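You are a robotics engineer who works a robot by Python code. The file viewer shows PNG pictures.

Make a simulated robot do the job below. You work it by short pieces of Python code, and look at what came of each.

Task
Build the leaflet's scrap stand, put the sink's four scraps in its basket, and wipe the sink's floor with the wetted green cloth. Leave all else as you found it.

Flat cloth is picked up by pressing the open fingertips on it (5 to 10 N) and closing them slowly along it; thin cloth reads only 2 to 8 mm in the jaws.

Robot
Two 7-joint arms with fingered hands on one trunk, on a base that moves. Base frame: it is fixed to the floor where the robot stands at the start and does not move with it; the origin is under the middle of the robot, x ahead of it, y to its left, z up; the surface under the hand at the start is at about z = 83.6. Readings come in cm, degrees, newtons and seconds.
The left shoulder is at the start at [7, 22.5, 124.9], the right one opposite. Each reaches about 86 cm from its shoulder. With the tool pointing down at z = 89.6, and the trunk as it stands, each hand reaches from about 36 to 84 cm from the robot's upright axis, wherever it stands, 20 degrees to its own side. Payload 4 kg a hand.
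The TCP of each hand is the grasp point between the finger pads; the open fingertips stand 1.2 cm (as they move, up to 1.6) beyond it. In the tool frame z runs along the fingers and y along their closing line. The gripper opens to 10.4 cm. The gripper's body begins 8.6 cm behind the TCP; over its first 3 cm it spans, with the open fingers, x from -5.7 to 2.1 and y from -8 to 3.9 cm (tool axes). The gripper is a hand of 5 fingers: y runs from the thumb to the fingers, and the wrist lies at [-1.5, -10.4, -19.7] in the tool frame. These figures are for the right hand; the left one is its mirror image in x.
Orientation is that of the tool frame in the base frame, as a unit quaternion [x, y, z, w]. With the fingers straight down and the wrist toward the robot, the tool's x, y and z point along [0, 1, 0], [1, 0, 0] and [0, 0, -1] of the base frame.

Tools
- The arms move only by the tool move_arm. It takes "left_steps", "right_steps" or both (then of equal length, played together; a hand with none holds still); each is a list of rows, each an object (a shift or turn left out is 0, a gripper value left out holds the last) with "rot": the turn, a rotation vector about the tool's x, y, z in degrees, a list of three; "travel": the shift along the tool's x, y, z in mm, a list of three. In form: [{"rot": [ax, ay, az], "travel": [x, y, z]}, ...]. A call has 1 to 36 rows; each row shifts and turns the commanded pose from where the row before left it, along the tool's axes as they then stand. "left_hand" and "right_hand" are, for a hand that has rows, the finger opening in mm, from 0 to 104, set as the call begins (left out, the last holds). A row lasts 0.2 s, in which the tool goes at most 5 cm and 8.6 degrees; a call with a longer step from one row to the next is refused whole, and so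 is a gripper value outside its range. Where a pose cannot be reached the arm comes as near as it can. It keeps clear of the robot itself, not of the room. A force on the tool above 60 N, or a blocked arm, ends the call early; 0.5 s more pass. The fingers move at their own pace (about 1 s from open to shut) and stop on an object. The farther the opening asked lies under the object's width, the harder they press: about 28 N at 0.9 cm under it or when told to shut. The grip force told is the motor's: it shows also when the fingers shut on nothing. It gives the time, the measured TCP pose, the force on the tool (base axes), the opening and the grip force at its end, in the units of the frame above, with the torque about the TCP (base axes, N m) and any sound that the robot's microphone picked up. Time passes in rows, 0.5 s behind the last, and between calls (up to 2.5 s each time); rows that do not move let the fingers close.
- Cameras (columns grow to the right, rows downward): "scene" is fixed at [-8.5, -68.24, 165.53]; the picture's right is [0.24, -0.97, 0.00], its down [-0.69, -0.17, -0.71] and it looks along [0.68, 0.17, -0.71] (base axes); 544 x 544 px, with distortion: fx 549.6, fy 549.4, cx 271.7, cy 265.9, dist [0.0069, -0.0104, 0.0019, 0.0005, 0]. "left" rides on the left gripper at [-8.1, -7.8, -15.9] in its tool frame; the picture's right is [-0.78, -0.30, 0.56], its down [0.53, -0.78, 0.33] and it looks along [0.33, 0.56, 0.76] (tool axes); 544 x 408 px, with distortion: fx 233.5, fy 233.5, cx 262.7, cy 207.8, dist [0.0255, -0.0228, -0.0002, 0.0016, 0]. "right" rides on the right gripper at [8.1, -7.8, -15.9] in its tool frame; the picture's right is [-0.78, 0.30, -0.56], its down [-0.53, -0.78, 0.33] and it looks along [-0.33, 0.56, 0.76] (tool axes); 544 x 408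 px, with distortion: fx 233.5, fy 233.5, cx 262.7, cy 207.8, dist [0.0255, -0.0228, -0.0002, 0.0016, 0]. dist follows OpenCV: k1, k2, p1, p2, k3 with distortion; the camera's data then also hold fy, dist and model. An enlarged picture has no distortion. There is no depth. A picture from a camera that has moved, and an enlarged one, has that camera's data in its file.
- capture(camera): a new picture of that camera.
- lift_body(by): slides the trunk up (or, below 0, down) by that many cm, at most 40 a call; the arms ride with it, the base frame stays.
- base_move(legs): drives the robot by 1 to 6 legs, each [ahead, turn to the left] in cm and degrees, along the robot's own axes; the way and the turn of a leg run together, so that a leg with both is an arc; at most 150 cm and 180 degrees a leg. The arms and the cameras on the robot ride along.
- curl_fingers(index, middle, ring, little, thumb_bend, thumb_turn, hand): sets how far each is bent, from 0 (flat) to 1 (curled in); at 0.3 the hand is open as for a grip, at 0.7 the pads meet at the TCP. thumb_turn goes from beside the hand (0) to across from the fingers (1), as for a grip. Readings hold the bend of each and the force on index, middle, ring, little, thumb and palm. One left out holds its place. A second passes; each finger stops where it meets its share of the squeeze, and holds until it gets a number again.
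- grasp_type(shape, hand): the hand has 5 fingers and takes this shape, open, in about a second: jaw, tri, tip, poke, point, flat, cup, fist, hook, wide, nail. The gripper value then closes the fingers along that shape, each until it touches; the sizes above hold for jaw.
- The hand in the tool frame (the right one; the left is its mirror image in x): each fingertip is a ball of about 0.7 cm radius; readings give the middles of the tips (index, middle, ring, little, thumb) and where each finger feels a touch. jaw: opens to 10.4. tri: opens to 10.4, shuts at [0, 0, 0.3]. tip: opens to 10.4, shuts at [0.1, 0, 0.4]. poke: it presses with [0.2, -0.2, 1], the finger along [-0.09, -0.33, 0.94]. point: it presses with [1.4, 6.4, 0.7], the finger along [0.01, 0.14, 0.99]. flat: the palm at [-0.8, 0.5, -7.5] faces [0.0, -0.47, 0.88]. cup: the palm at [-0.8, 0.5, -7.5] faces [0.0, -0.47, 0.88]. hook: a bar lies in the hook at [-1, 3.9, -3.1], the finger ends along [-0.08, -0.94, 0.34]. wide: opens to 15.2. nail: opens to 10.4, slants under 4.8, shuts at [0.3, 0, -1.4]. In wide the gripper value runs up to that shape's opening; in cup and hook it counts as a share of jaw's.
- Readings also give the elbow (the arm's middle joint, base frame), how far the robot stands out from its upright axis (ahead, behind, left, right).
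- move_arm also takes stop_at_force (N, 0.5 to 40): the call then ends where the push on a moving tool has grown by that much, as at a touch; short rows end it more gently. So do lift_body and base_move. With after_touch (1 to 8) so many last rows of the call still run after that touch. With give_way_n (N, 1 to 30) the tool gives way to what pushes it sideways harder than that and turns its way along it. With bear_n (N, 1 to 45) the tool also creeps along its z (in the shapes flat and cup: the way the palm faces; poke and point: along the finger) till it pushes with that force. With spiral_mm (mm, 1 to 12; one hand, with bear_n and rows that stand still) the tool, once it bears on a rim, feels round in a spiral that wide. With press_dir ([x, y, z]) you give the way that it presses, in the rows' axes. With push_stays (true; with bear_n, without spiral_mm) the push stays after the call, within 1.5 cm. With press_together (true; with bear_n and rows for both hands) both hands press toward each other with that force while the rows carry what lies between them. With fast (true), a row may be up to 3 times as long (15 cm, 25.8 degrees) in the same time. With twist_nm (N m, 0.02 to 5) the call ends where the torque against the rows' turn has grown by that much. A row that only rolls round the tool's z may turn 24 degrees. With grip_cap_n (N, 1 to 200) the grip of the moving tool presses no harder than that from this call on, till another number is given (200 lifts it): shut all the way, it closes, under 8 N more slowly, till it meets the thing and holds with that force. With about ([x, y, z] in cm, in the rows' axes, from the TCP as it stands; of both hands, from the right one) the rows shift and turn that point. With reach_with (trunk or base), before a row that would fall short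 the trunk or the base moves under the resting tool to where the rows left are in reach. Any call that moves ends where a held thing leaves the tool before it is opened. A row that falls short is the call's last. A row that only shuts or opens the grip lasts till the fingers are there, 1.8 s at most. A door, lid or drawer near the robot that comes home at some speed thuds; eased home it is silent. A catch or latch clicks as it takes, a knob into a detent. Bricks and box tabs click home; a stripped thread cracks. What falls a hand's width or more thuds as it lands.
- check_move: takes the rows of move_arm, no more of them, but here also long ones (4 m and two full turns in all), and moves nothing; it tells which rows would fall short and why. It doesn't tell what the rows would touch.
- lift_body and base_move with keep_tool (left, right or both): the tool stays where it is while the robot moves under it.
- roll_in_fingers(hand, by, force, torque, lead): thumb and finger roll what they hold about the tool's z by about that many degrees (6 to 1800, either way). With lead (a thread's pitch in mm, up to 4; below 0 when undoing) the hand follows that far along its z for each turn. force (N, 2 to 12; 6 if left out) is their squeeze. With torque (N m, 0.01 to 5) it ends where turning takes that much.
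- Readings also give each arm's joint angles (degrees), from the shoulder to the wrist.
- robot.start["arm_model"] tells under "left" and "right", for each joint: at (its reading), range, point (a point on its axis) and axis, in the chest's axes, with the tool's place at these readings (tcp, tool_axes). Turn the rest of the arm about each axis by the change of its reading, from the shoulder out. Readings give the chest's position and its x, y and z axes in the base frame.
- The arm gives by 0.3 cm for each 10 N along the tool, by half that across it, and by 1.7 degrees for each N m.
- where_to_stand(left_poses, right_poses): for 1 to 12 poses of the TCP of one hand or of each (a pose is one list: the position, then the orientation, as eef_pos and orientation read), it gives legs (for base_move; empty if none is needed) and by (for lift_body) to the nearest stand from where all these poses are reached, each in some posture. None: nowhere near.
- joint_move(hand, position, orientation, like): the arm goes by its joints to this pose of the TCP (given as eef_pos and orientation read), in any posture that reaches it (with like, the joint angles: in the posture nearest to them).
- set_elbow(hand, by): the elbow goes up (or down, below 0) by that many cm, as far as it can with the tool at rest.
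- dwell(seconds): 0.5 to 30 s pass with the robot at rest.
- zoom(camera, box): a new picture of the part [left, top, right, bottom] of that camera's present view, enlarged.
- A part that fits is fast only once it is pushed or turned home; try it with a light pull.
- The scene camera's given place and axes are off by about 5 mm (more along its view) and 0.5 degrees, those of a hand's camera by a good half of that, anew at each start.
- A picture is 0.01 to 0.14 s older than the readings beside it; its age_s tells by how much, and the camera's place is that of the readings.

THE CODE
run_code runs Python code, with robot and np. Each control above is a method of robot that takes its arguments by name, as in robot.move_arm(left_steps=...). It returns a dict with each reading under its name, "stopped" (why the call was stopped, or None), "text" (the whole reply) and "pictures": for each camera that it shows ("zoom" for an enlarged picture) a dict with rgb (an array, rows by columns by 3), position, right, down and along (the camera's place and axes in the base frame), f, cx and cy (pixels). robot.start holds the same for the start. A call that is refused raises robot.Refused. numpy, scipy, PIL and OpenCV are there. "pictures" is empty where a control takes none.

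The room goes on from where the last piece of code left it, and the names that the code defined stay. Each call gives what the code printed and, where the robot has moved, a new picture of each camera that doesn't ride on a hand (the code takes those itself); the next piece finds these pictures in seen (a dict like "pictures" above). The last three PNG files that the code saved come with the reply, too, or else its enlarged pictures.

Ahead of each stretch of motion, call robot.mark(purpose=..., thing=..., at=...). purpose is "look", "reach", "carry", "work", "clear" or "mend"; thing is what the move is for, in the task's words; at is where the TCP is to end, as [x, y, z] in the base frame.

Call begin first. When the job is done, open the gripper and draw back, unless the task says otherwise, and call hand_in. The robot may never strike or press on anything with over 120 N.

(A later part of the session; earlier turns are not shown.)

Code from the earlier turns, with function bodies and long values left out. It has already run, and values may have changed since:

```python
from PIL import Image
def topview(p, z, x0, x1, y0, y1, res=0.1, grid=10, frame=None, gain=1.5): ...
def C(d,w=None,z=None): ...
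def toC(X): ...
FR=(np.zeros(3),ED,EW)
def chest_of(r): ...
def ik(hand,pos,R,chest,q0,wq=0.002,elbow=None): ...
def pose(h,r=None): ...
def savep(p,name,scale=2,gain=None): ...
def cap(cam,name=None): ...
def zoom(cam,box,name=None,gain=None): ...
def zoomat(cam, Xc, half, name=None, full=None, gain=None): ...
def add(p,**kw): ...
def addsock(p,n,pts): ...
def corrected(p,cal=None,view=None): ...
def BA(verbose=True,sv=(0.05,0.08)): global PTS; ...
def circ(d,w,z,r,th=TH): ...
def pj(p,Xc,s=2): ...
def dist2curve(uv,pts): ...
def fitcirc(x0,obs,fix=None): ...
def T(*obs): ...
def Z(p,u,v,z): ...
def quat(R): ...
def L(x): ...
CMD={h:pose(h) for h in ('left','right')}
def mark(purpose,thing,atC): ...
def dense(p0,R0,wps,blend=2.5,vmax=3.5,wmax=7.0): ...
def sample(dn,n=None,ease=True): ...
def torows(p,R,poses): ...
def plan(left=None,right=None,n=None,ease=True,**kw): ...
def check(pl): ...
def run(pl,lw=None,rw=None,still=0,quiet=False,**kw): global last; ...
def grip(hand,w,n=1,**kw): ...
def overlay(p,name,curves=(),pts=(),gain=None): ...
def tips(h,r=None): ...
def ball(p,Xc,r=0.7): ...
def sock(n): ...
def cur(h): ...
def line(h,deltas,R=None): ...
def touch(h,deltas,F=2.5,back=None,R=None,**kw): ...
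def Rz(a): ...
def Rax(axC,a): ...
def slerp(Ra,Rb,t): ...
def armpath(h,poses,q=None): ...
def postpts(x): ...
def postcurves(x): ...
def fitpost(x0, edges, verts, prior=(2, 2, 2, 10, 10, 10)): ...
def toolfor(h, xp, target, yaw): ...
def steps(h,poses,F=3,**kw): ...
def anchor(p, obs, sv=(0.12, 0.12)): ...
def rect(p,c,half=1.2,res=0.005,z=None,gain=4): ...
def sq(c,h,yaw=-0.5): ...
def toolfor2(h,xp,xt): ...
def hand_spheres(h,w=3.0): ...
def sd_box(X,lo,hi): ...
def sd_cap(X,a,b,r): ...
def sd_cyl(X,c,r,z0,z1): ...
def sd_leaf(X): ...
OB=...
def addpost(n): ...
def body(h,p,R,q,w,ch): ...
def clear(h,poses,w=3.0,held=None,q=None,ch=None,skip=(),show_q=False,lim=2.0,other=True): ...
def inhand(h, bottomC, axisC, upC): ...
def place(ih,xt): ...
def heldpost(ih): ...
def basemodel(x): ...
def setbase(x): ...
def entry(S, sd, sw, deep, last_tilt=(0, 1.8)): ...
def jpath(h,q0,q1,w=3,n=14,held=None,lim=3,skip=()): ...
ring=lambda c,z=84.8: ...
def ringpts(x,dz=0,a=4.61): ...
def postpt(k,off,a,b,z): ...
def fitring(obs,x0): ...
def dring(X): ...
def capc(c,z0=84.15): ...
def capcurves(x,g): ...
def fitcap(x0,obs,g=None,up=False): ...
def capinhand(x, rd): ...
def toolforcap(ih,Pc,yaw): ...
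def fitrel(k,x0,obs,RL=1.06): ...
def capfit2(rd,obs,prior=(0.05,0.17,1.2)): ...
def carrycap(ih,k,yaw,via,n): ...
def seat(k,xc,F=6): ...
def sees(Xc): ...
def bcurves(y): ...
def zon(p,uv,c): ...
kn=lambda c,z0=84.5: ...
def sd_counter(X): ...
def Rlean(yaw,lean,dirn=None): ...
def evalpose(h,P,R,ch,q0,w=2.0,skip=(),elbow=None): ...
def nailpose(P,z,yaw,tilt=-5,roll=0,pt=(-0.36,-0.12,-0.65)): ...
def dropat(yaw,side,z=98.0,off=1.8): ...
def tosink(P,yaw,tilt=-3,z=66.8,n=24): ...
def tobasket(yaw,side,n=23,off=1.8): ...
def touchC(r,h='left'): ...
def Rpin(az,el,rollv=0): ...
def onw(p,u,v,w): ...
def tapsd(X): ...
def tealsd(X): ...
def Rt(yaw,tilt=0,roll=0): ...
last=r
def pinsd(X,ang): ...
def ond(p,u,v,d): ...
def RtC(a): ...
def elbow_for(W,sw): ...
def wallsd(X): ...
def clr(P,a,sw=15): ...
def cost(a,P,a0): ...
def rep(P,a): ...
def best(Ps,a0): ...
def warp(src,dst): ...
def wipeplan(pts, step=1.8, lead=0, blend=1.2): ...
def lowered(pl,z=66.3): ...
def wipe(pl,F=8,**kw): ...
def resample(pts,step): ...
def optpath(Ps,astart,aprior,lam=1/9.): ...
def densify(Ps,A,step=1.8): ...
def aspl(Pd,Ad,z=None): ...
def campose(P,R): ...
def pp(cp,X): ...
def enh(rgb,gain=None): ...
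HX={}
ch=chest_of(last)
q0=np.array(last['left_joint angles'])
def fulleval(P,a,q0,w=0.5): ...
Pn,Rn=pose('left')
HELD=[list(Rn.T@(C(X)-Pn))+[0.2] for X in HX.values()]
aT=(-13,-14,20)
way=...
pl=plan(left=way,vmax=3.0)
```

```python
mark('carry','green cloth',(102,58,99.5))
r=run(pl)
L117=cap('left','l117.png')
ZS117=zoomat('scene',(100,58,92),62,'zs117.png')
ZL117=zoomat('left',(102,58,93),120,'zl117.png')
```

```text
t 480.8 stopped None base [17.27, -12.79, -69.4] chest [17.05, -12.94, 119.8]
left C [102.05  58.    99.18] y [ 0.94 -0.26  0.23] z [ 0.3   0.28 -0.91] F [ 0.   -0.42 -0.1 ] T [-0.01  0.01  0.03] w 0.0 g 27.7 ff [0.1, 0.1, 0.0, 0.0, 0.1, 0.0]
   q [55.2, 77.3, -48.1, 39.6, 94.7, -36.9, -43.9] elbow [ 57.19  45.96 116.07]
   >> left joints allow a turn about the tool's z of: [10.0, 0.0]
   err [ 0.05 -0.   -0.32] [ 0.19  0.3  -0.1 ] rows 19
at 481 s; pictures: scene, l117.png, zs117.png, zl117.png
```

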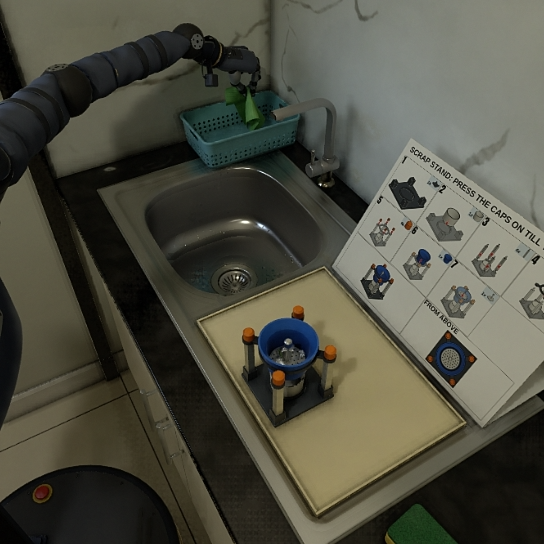

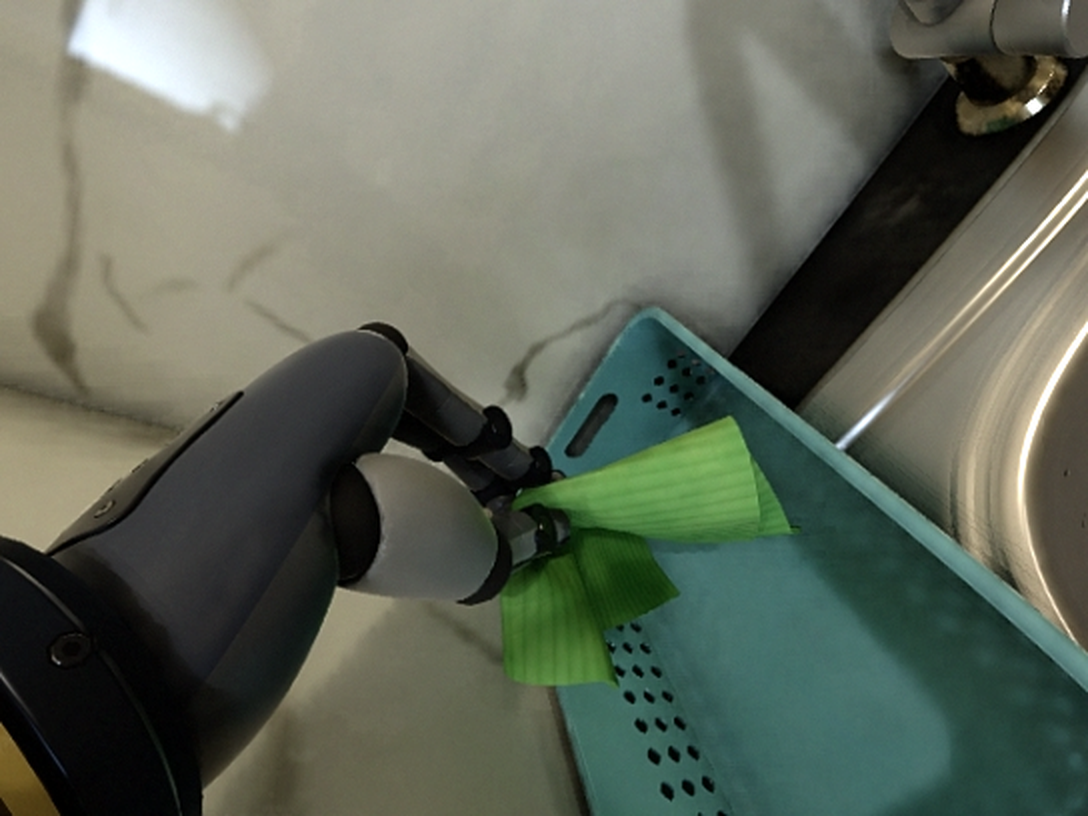

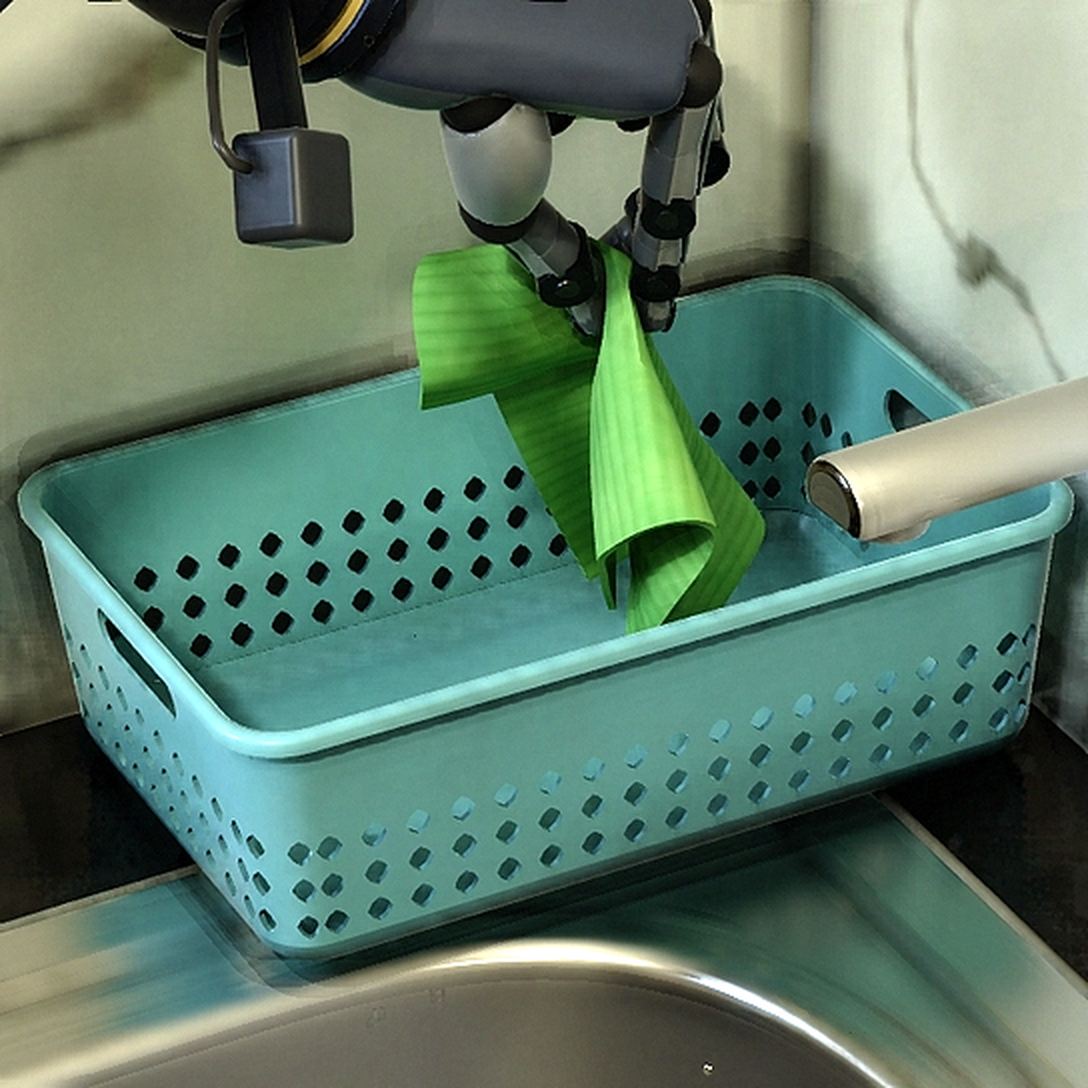

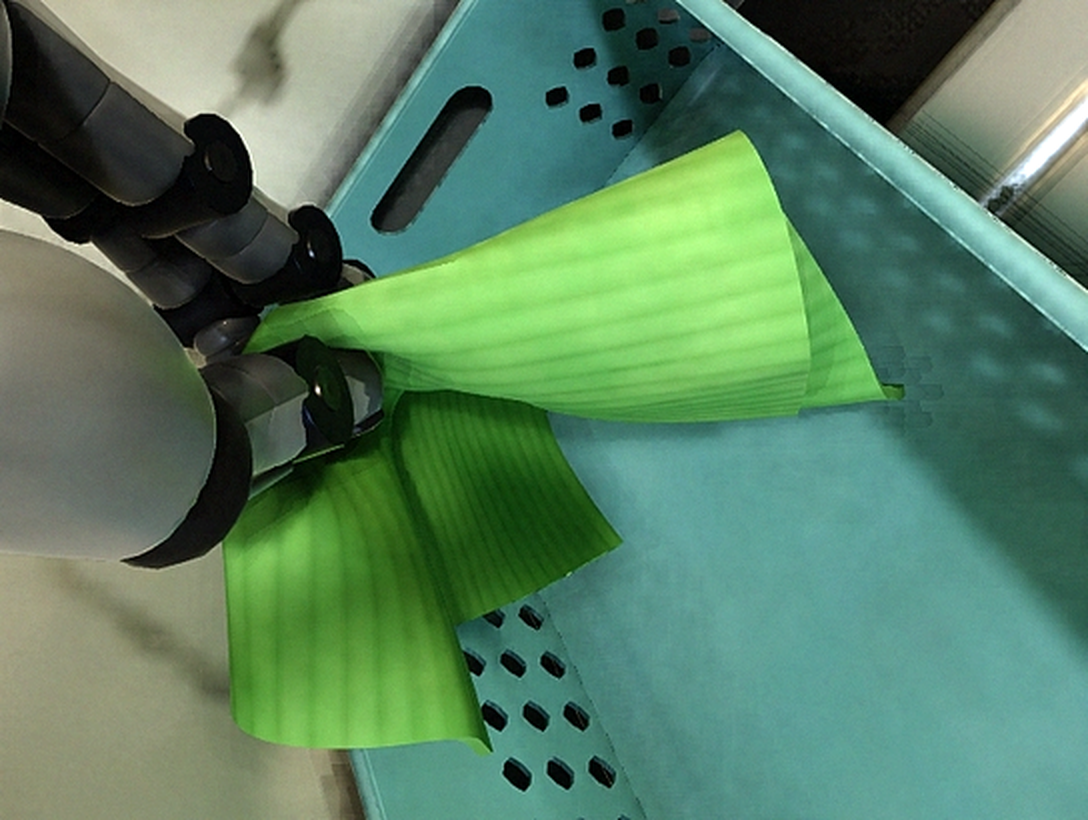

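```python
pts={'A':((716,528),(740,130)),'B':((612,608),(800,412)),'C':((628,637),(888,398)),'D':((590,578),(622,540)),'E':((420,258),(230,700)),'F':((422,408),(490,750))}
for k,(a,b) in pts.items():
    X,e=T((ZS117,*a),(ZL117,*b)); print(k,X.round(1),np.round(e,2))
print(onw(corrected(ZS117),765,520,59.5) if 'onw' in globals() else None)
aE=(-16,1,15)
way=[((102,58,97.6),Rt(*aT)),((99.2,58,94.6),Rt(-14,-9,19)),((96,58,92),Rt(-15,-3,17)),((95,58,89.6),Rt(*aE))]
pl=plan(left=way,vmax=1.3,blend=1.0); print(len(pl['left']))
q=clear('left',pl['left'],w=0.5,lim=4.0,show_q=2)
check(pl)
```

```text
A [101.1  50.9  95. ] [0.02 0.02]
B [99.7 54.7 90.9] [0.05 0.05]
C [99.3 53.4 90.6] [0.33 0.33]
D [102.5  61.2  87.7] [0.01 0.01]
E [ 96.6  59.5 100.7] [0.13 0.13]
F [96.9 60.6 95.3] [0. 0.]
[107.44  59.5   88.82]
12
0 [102.   58.   99.1] [ 55.  78. -48.  40.  95. -36. -44.] 0.0 0.0 elb [ 57.  46. 116.]
2 [101.4  58.   96.9] [ 51.  78. -48.  41.  98. -35. -44.] 0.0 0.0 elb [ 57.  47. 116.]
4 [99.7 58.  95.1] [ 47.  80. -50.  44.  99. -35. -42.] 0.0 0.0 elb [ 56.  47. 116.]
6 [97.8 58.  93.5] [ 45.  82. -51.  46. 101. -35. -40.] 0.0 0.0 elb [ 55.  48. 116.]
8 [96.  58.  91.8] [ 43.  83. -53.  48. 102. -37. -39.] 0.0 0.0 elb [ 55.  48. 116.]
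10 [95.1 58.  89.9] [ 43.  81. -53.  44. 103. -40. -41.] 0.0 0.0 elb [ 55.  48. 116.]
11 [95.  58.  89.6] [ 43.  80. -53.  44. 103. -41. -42.] 0.0 0.0 elb [ 55.  48. 115.]
clearances<4: {('teal', 'fing'): (3.4, 10), ('teal', 'thumb'): (2.8, 11)}
every row is in reach
left fingertips at the last pose, as now bent (base frame): [[107.7, -27.0, 88.5], [109.0, -25.7, 89.1], [108.7, -25.7, 96.3], [109.5, -25.1, 97.1], [107.5, -25.6, 88.9]]
at 481 s; pictures: scene
```

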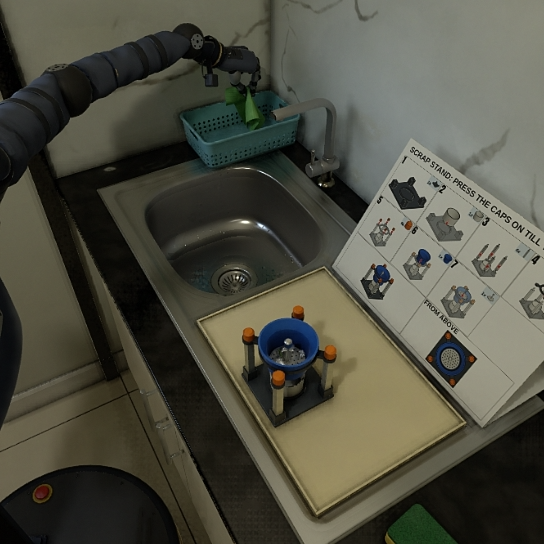

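```python
aE=(-15,1,15)
way=[((102,59.2,96.4),Rt(-13,-14,21)),((99,59.5,94.2),Rt(-14,-9,20)),((95.2,59.5,92.8),Rt(-15,-3,17)),((94.6,59.4,91),Rt(-15,0,16)),((95.6,59.1,88.4),Rt(*aE))]
pl=plan(left=way,vmax=1.4,blend=1.0); print(len(pl['left']))
q=clear('left',pl['left'],w=0.5,lim=4.0,show_q=2)
rr=robot.check_move(left_steps=torows(*CMD['left'],pl['left'])); print(rr['text'])
if rr['text'].startswith('every row'):
    mark('carry','green cloth',(95.6,59.1,88.4))
    r=run(pl)
    L118=cap('left','l118.png')
    ZS118=zoomat('scene',(100,58,90),62,'zs118.png')
    Image.fromarray(topview(corrected(L118),84.9,84,115,46,70,0.04,5,FR,1.8)).save('tv.png')
```

```text
14
0 [102.   58.1  99.1] [ 55.  78. -48.  40.  95. -36. -44.] 0.0 0.0 elb [ 57.  46. 116.]
2 [102.   59.   96.8] [ 52.  76. -47.  36.  99. -34. -49.] 0.0 0.0 elb [ 58.  46. 115.]
4 [100.3  59.4  95.1] [ 48.  78. -48.  39. 101. -34. -48.] 0.0 0.0 elb [ 57.  47. 115.]
6 [98.1 59.5 93.9] [ 44.  81. -49.  43. 103. -35. -45.] 0.0 0.0 elb [ 55.  48. 116.]
8 [95.7 59.5 92.9] [ 41.  84. -51.  46. 105. -37. -42.] 0.0 0.0 elb [ 54.  48. 117.]
10 [94.8 59.4 90.8] [ 42.  82. -52.  44. 104. -40. -42.] 0.0 0.0 elb [ 55.  48. 116.]
12 [95.5 59.1 88.7] [ 44.  77. -51.  37. 102. -42. -46.] 0.0 0.0 elb [ 57.  46. 114.]
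13 [95.6 59.1 88.4] [ 45.  76. -51.  36. 102. -42. -46.] 0.0 0.0 elb [ 57.  46. 114.]
clearances<4: {('teal', 'thumb'): (2.5, 13), ('counter', 'tip'): (3.0, 13), ('teal', 'little'): (3.7, 13)}
every row is in reach
left fingertips at the last pose, as now bent (base frame): [[108.9, -26.7, 87.3], [110.2, -25.3, 87.9], [109.9, -25.3, 95.1], [110.8, -24.7, 95.9], [108.7, -25.2, 87.7]]
t 484.2 stopped None base [17.27, -12.79, -69.4] chest [17.03, -12.93, 119.81]
left C [95.66 59.1  88.03] y [ 0.97 -0.26 -0.02] z [ 0.05  0.26 -0.96] F [0.07 0.07 0.8 ] T [-0.01  0.04 -0.02] w 0.0 g 12.5 ff [0.1, 0.0, 0.1, 0.0, 0.1, 0.0]
   q [43.2, 75.4, -48.2, 35.2, 101.2, -42.1, -47.1] elbow [ 56.83  46.08 113.67]
   >> left joints allow a turn about the tool's z of: [10.0, -10.0]
   err [ 0.06 -0.   -0.37] [ 0.2  -0.13 -0.09] rows 14
at 484 s; pictures: scene, l118.png, zs118.png, tv.png
```

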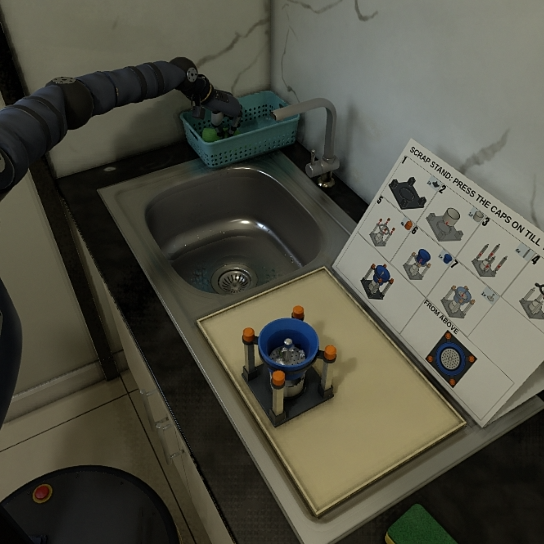

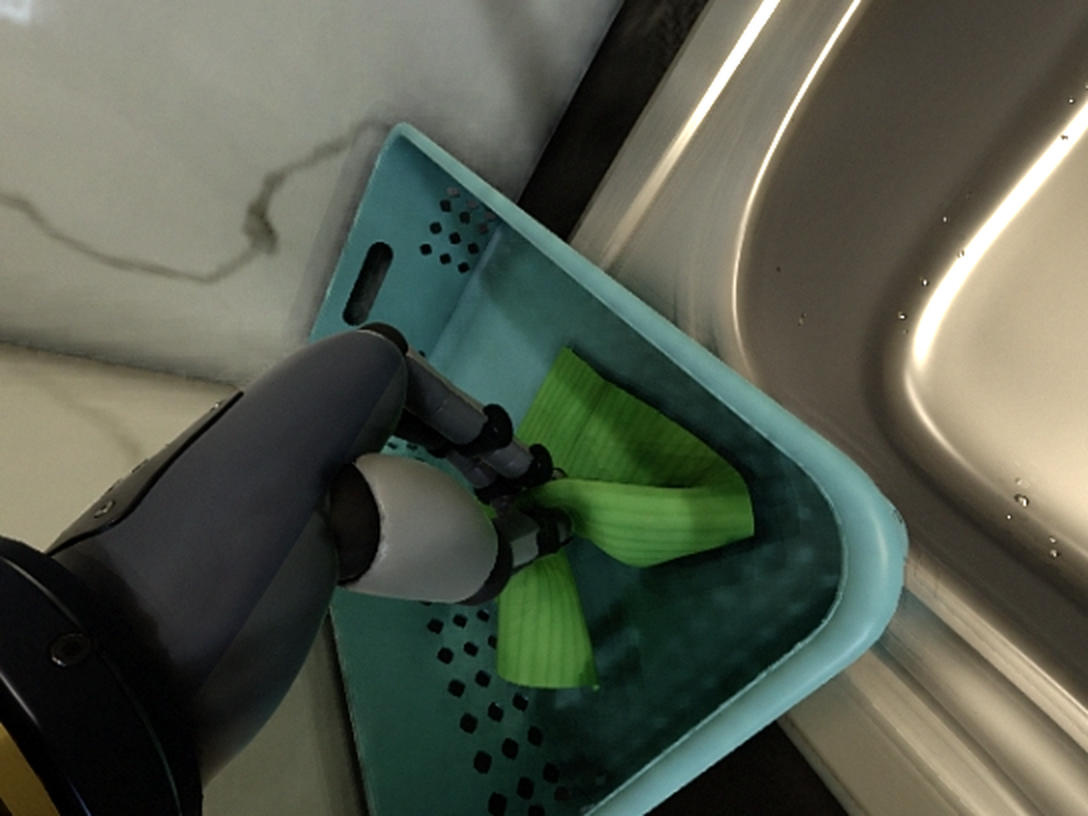

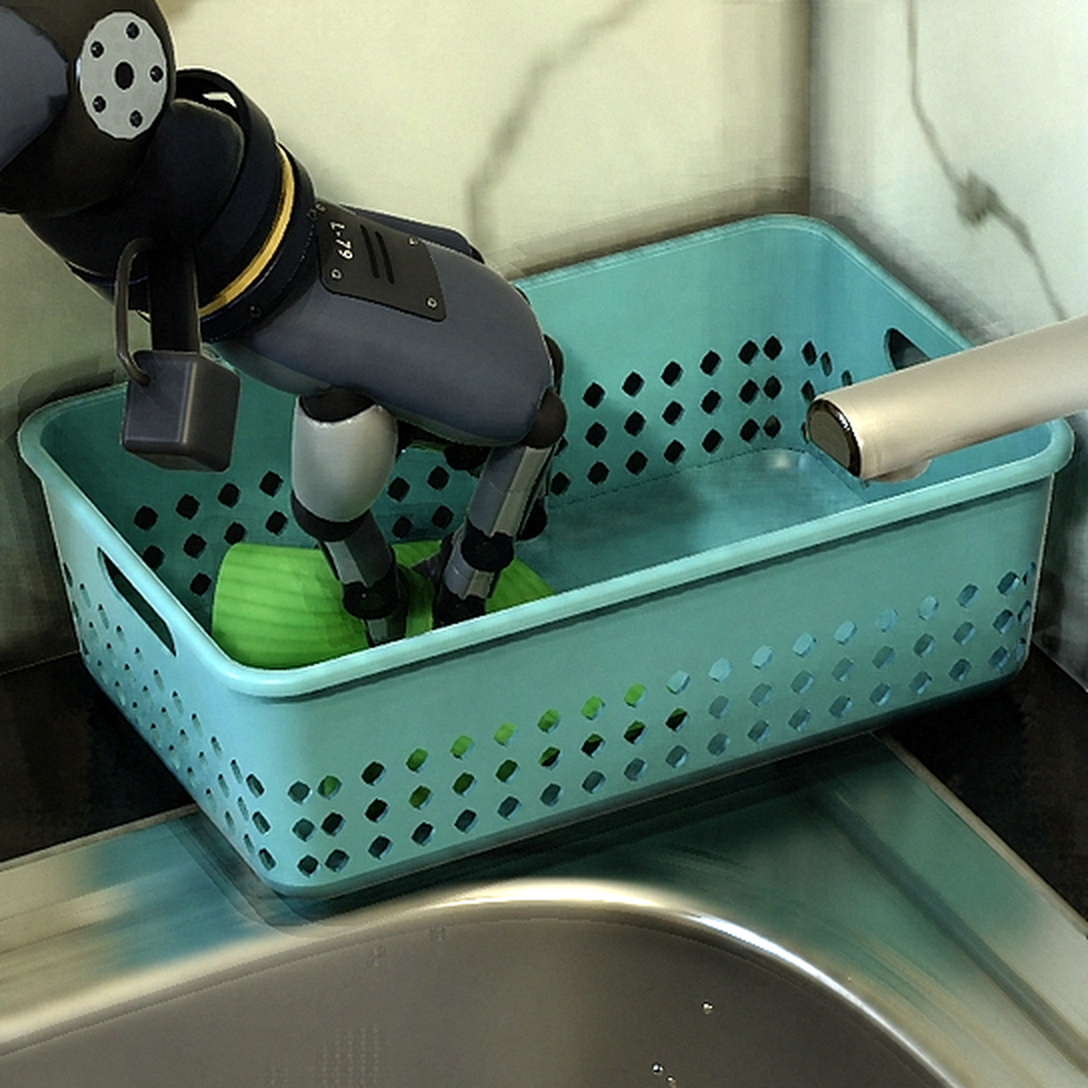

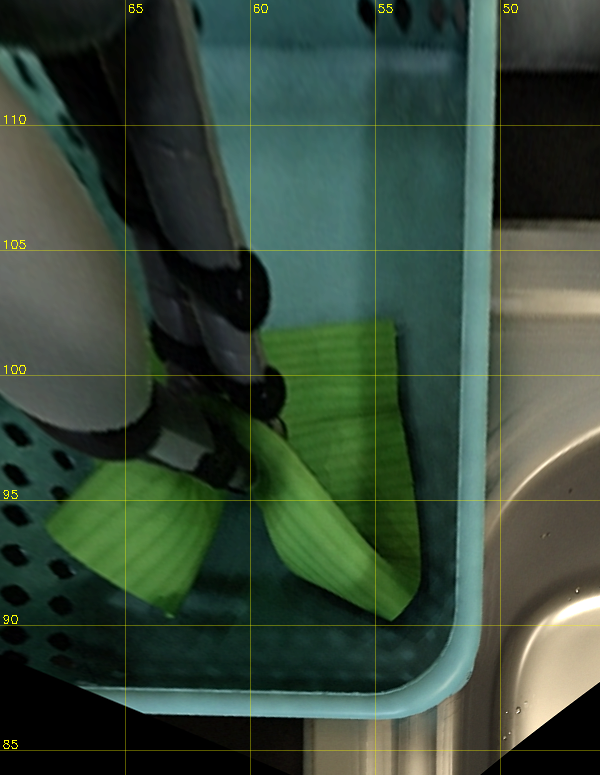

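```python
ch=chest_of(last); q0=np.array(last['left_joint angles'])
for P in ((96,58.8,86.1),(99.5,57.7,86.1),(100.5,57.7,86.1)):
    for a in ((-15,1,15),(-12,-4,15),(-10,-6,15),(-8,-8,14),(-5,-8,12)):
        print(P,a,*fulleval(P,a,q0), '| open', fulleval(P,a,q0,w=6.0)[2])
```

```text
(96, 58.8, 86.1) (-15, 1, 15) [44, 72, -48, 31, 101, -42, -50] 0.0 {'teal': (1.9, 'thumb')} W [ 85.  58. 106.] E [ 58.  45. 112.] | open {'teal': (1.4, 'thumb')}
(96, 58.8, 86.1) (-12, -4, 15) [36, 76, -47, 38, 108, -33, -45] 0.0 {'teal': (1.3, 'thumb')} W [ 84.  58. 105.] E [ 56.  47. 113.] | open {'teal': (0.8, 'thumb')}
(96, 58.8, 86.1) (-10, -6, 15) [33, 78, -48, 42, 109, -29, -42] 0.0 {'teal': (1.1, 'thumb')} W [ 83.  58. 104.] E [ 55.  47. 113.] | open {'teal': (0.6, 'thumb')}
(96, 58.8, 86.1) (-8, -8, 14) [31, 79, -48, 43, 112, -26, -40] 0.0 {'teal': (0.9, 'thumb')} W [ 83.  58. 104.] E [ 55.  48. 114.] | open {'teal': (0.4, 'thumb')}
(96, 58.8, 86.1) (-5, -8, 12) [32, 79, -49, 43, 110, -26, -35] 0.0 {'teal': (1.0, 'thumb')} W [ 83.  57. 104.] E [ 55.  47. 114.] | open {'teal': (0.5, 'thumb')}
(99.5, 57.7, 86.1) (-15, 1, 15) [62, 60, -51, 7, 97, -44, -63] 0.5 {'teal': (2.2, 'palm')} W [ 88.  56. 106.] E [ 63.  39. 112.] | open {'teal': (2.2, 'palm')}
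(99.5, 57.7, 86.1) (-12, -4, 15) [53, 65, -47, 19, 100, -39, -56] 0.0 {'teal': (2.4, 'palm')} W [ 87.  57. 105.] E [ 61.  42. 111.] | open {'teal': (2.4, 'palm')}
(99.5, 57.7, 86.1) (-10, -6, 15) [47, 67, -47, 26, 101, -35, -49] 0.0 {'teal': (2.4, 'palm')} W [ 87.  56. 104.] E [ 59.  43. 111.] | open {'teal': (2.4, 'palm')}
(99.5, 57.7, 86.1) (-8, -8, 14) [44, 69, -46, 29, 102, -33, -46] 0.0 {'teal': (2.6, 'palm')} W [ 86.  56. 104.] E [ 59.  44. 111.] | open {'teal': (2.6, 'palm')}
(99.5, 57.7, 86.1) (-5, -8, 12) [45, 69, -47, 28, 101, -33, -42] 0.0 {'teal': (2.8, 'flange')} W [ 86.  56. 104.] E [ 59.  44. 111.] | open {'teal': (2.8, 'flange')}
(100.5, 57.7, 86.1) (-15, 1, 15) [62, 59, -51, 7, 97, -43, -62] 1.1 {'teal': (2.2, 'palm')} W [ 89.  56. 106.] E [ 63.  39. 112.] | open {'teal': (2.2, 'palm')}
(100.5, 57.7, 86.1) (-12, -4, 15) [60, 60, -48, 8, 100, -40, -64] 0.4 {'teal': (2.4, 'palm')} W [ 88.  56. 105.] E [ 63.  39. 112.] | open {'teal': (2.4, 'palm')}
(100.5, 57.7, 86.1) (-10, -6, 15) [56, 62, -47, 12, 101, -38, -59] 0.0 {'teal': (2.4, 'palm')} W [ 88.  56. 104.] E [ 62.  40. 112.] | open {'teal': (2.4, 'palm')}
(100.5, 57.7, 86.1) (-8, -8, 14) [51, 64, -46, 19, 102, -35, -53] 0.0 {'teal': (2.6, 'palm')} W [ 87.  56. 104.] E [ 61.  42. 111.] | open {'teal': (2.6, 'palm')}
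(100.5, 57.7, 86.1) (-5, -8, 12) [52, 64, -47, 18, 101, -35, -49] 0.0 {'teal': (2.9, 'palm')} W [ 87.  56. 104.] E [ 61.  41. 111.] | open {'teal': (2.9, 'palm')}
at 484 s; pictures: none, as the robot has not moved
```

```python
aF=(-8,-7,14); R0=CMD['left'][1]; RF=Rt(*aF)
seq=[((95.7,59.0,87.8),0),((95.9,58.9,87.3),0),((96.1,58.85,87.0),0.03),((96.5,58.7,87.0),0.12),((97.2,58.5,87.0),0.3),((98.0,58.3,87.0),0.5),((98.8,58.1,87.0),0.7),((99.6,57.9,87.0),0.88),((100.2,57.75,87.0),1.0)]
pl={'left':[(C(P),slerp(R0,RF,t)) for P,t in seq]}
q=clear('left',[(p-np.array([0,0,0.8]),R) for p,R in pl['left']],w=0.5,lim=2.5,show_q=2)
rr=robot.check_move(left_steps=torows(*CMD['left'],pl['left'])); print(rr['text'])
if rr['text'].startswith('every row'):
    mark('carry','green cloth',(100.2,57.75,86.3))
    r=wipe(pl,3)
    L119=cap('left','l119.png')
    ZS119=zoomat('scene',(100,58,90),62,'zs119.png')
    Image.fromarray(topview(corrected(L119),84.9,84,115,46,70,0.04,5,FR,1.8)).save('tv.png')
```

```text
0 [95.7 59.  87. ] [ 43.  74. -48.  33. 101. -42. -48.] 0.0 0.0 elb [ 57.  46. 113.]
2 [96.1 58.9 86.2] [ 44.  72. -48.  30. 101. -41. -50.] 0.0 0.0 elb [ 58.  45. 112.]
4 [97.2 58.5 86.2] [ 45.  71. -48.  29. 101. -40. -49.] 0.0 0.0 elb [ 58.  44. 112.]
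6 [98.8 58.1 86.2] [ 47.  68. -47.  26. 101. -37. -49.] 0.0 0.0 elb [ 59.  43. 112.]
8 [100.2  57.8  86.2] [ 51.  65. -46.  21. 100. -36. -51.] 0.0 0.0 elb [ 60.  42. 111.]
clearances<2.5: {('counter', 'tip'): (0.8, 3), ('teal', 'thumb'): (1.9, 0), ('counter', 'fing'): (2.3, 3), ('counter', 'thumb'): (2.4, 8)}
every row is in reach
left fingertips at the last pose, as now bent (base frame): [[111.3, -31.1, 86.0], [112.4, -29.5, 86.5], [111.7, -28.6, 93.6], [112.4, -27.9, 94.3], [110.8, -29.5, 86.0]]
t 486.9 stopped None base [17.27, -12.79, -69.4] chest [17.01, -13.06, 119.81]
left C [100.27  57.66  86.89] y [ 0.98 -0.15  0.12] z [ 0.16  0.23 -0.96] F [-1.34  0.64  0.6 ] T [0.03 0.06 0.01] w 0.0 g 13.2 ff [0.0, 0.1, 0.1, 0.1, 0.0, 0.1]
   q [49.7, 66.2, -45.6, 23.0, 98.7, -35.6, -48.6] elbow [ 60.36  42.16 111.65]
   >> left joints allow a turn about the tool's z of: [0.0, 0.0]
   err [ 0.07 -0.09 -0.11] [ 0.16 -0.22  0.19] rows 9
bend [0.67, 0.72, 1.0, 1.0, 0.7, 0.99] tips [[-1.04, 0.42, 0.56], [0.73, -0.24, 0.46], [2.56, -0.45, -6.62], [3.68, -0.53, -7.12], [-0.44, -1.01, 0.41]]
at 487 s; pictures: scene, l119.png, zs119.png, tv.png
```

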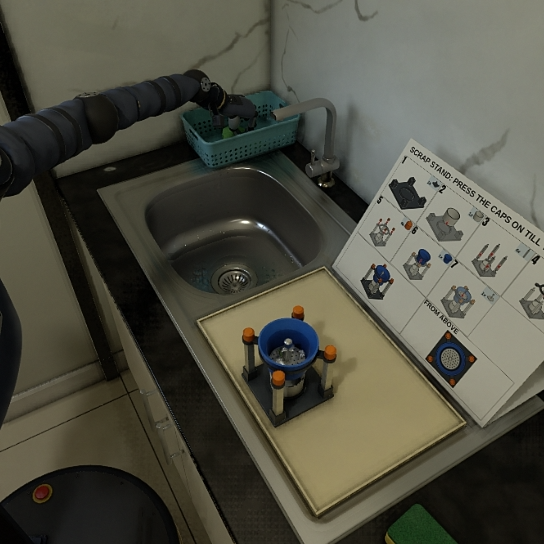

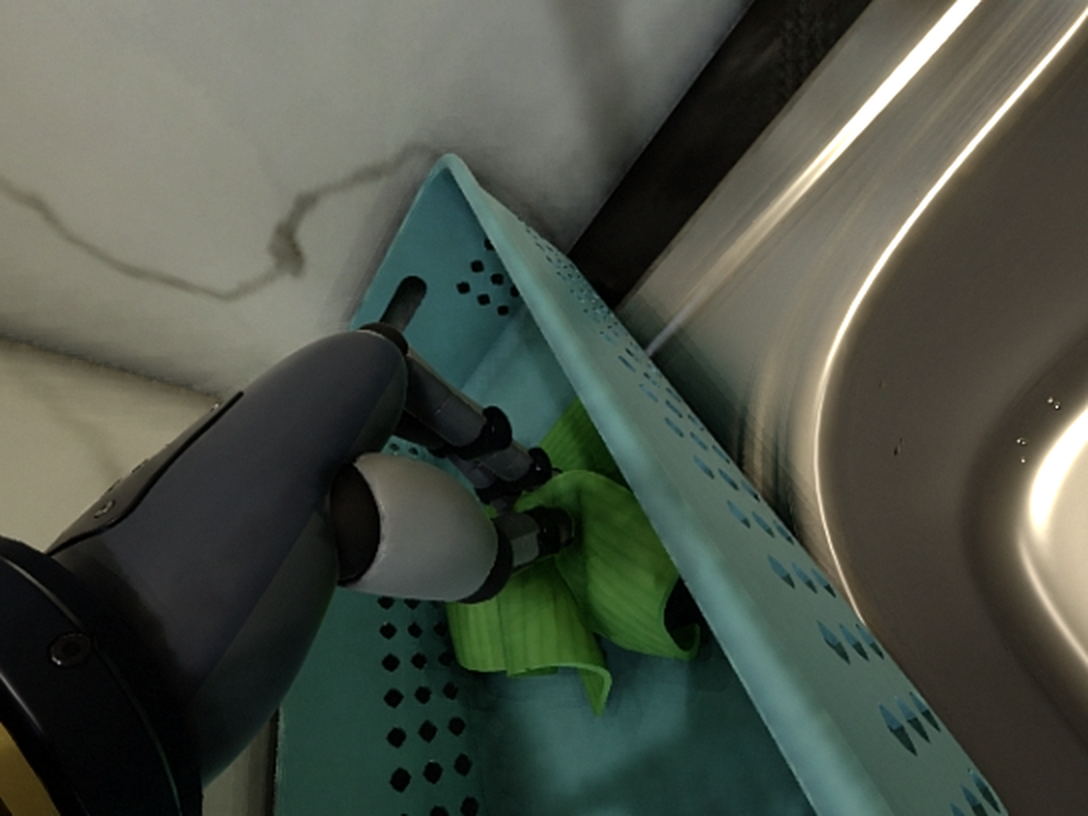

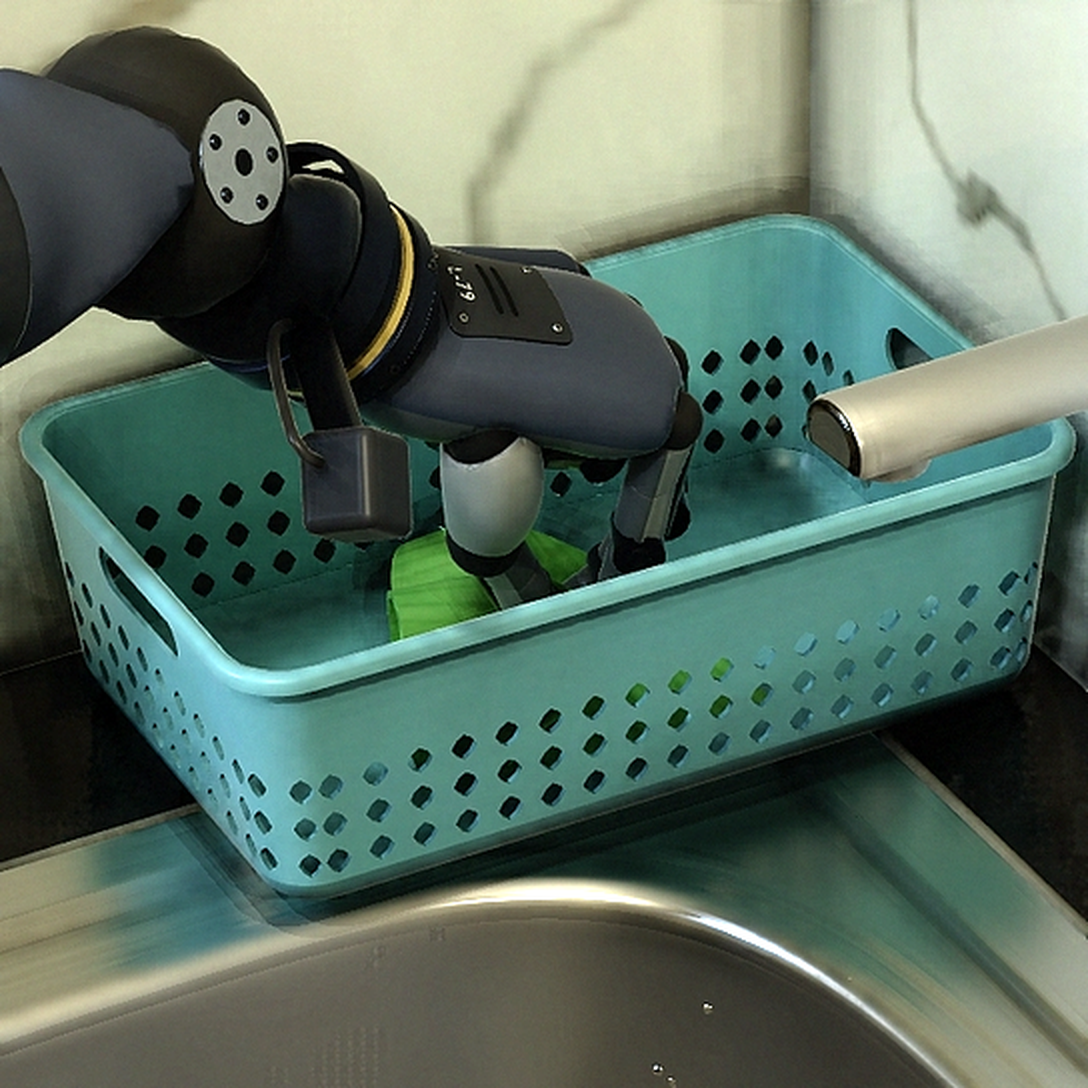

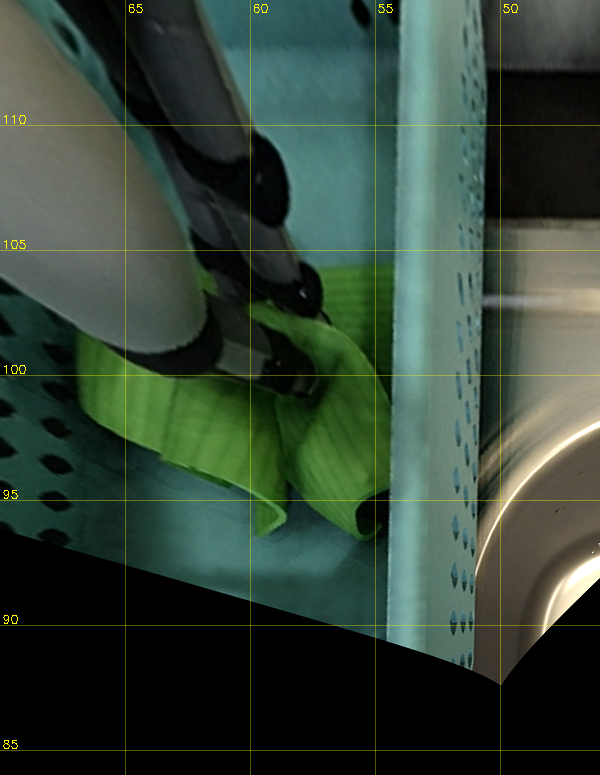

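```python
mark('clear','green cloth',tuple(toC(CMD['left'][0]).round(1)))
r=grip('left',60,n=4)
L120=cap('left','l120.png')
ZS120=zoomat('scene',(100,58,90),62,'zs120.png')
Image.fromarray(topview(corrected(L120),84.9,84,115,46,70,0.04,5,FR,1.8)).save('tv.png')
```

```text
t 488.4 stopped None base [17.27, -12.79, -69.4] chest [17.05, -13.07, 119.81]
left C [100.33  57.79  86.77] y [ 0.98 -0.15  0.13] z [ 0.16  0.22 -0.96] F [-0.07 -0.35  0.2 ] T [ 0.    0.   -0.03] w 6.01 g 0.1 ff [0.0, 0.0, 0.1, 0.1, 0.1, 0.1]
   q [49.6, 66.2, -45.5, 23.0, 98.8, -35.6, -48.7] elbow [ 60.36  42.16 111.65]
   >> left joints allow a turn about the tool's z of: [0.0, 0.0]
   err [ 0.06  0.13 -0.12] [-0.15 -0.05 -0.02] rows 4
at 488 s; pictures: scene, l120.png, zs120.png, tv.png
```

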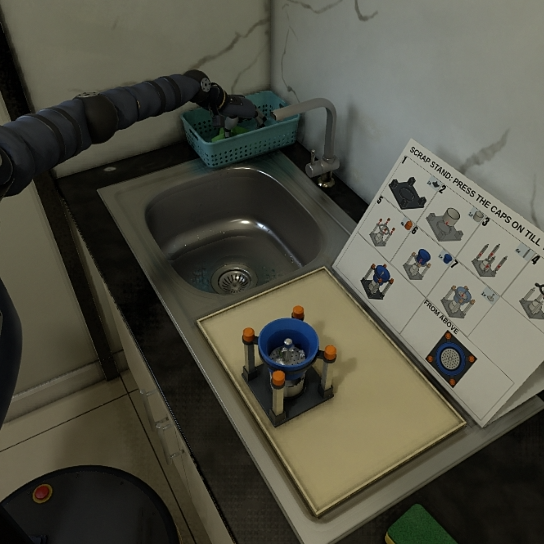

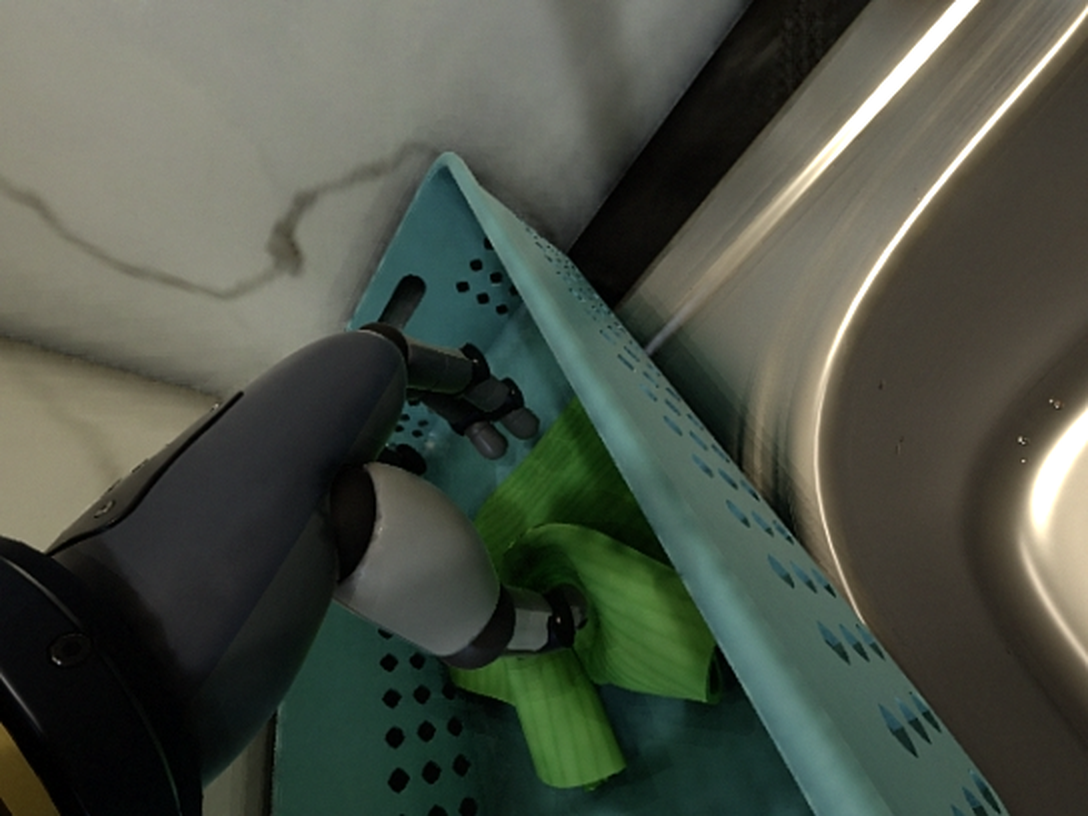

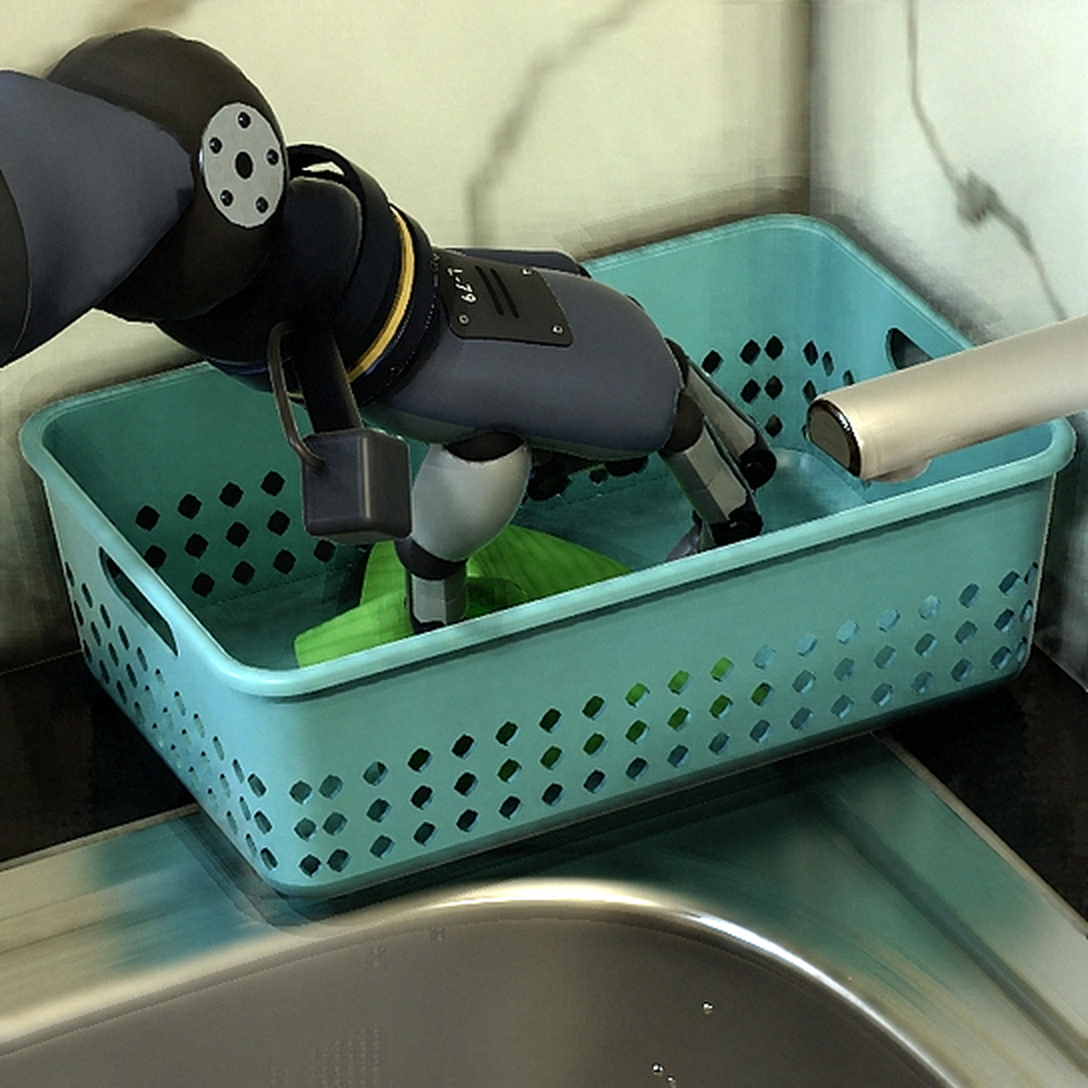

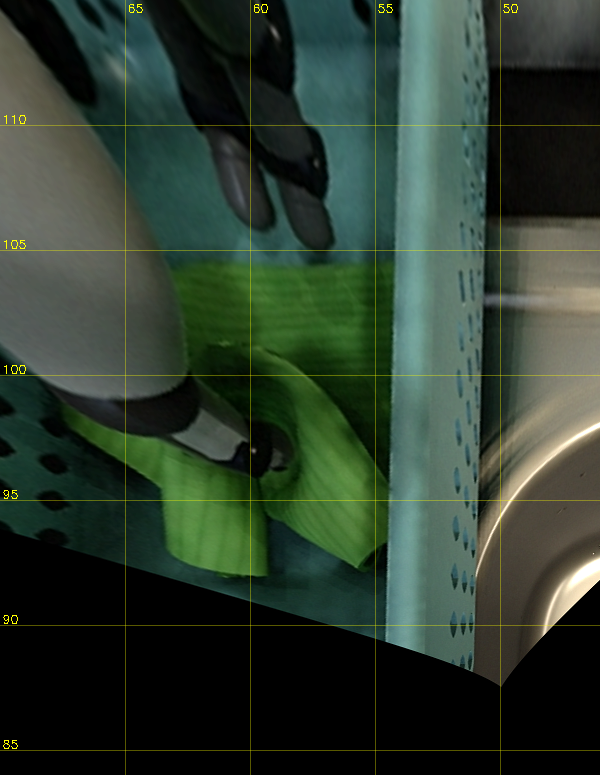

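```python
aG=(-5,-3,12)
way=[((99.4,57.9,88.6),slerp(CMD['left'][1],Rt(*aG),0.3)),((97.8,58.1,92.5),Rt(*aG))]
pl=plan(left=way,vmax=1.6,blend=1.0); print(len(pl['left']))
q=clear('left',pl['left'],w=6.0,lim=3.0,show_q=2)
mark('clear','green cloth',(97.8,58.1,92.5))
r=run(pl)
L121=cap('left','l121.png')
ZS121=zoomat('scene',(100,58,90),62,'zs121.png')
Image.fromarray(topview(corrected(L121),84.9,84,115,46,70,0.04,5,FR,1.8)).save('tv.png')
```

```text
6
0 [100.1  57.7  87.3] [ 49.  68. -46.  26.  98. -36. -45.] 0.0 0.0 elb [ 60.  43. 112.]
2 [98.9 58.  89.8] [ 48.  73. -49.  34.  94. -38. -35.] 0.0 0.0 elb [ 58.  45. 113.]
4 [97.9 58.1 92.2] [ 50.  77. -50.  39.  91. -42. -29.] 0.0 0.0 elb [ 57.  46. 115.]
5 [97.8 58.1 92.5] [ 50.  77. -50.  40.  91. -43. -28.] 0.0 0.0 elb [ 57.  46. 115.]
clearances<3: {('counter', 'tip'): (1.7, 0)}
t 490.0 stopped None base [17.27, -12.79, -69.4] chest [17.06, -13.05, 119.81]
left C [97.68 58.28 92.43] y [ 0.99 -0.1   0.05] z [ 0.07  0.2  -0.98] F [ 0.35 -0.92 -0.3 ] T [ 0.05 -0.02 -0.02] w 6.0 g 0.1 ff [0.0, 0.0, 0.1, 0.0, 0.0, 0.1]
   q [49.2, 77.0, -49.3, 39.5, 90.8, -42.8, -28.7] elbow [ 57.15  46.4  114.71]
   >> left joints allow a turn about the tool's z of: [10.0, -90.0]
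   err [-0.12  0.18 -0.07] [ 0.09 -0.03 -0.36] rows 6
at 490 s; pictures: scene, l121.png, zs121.png, tv.png
```

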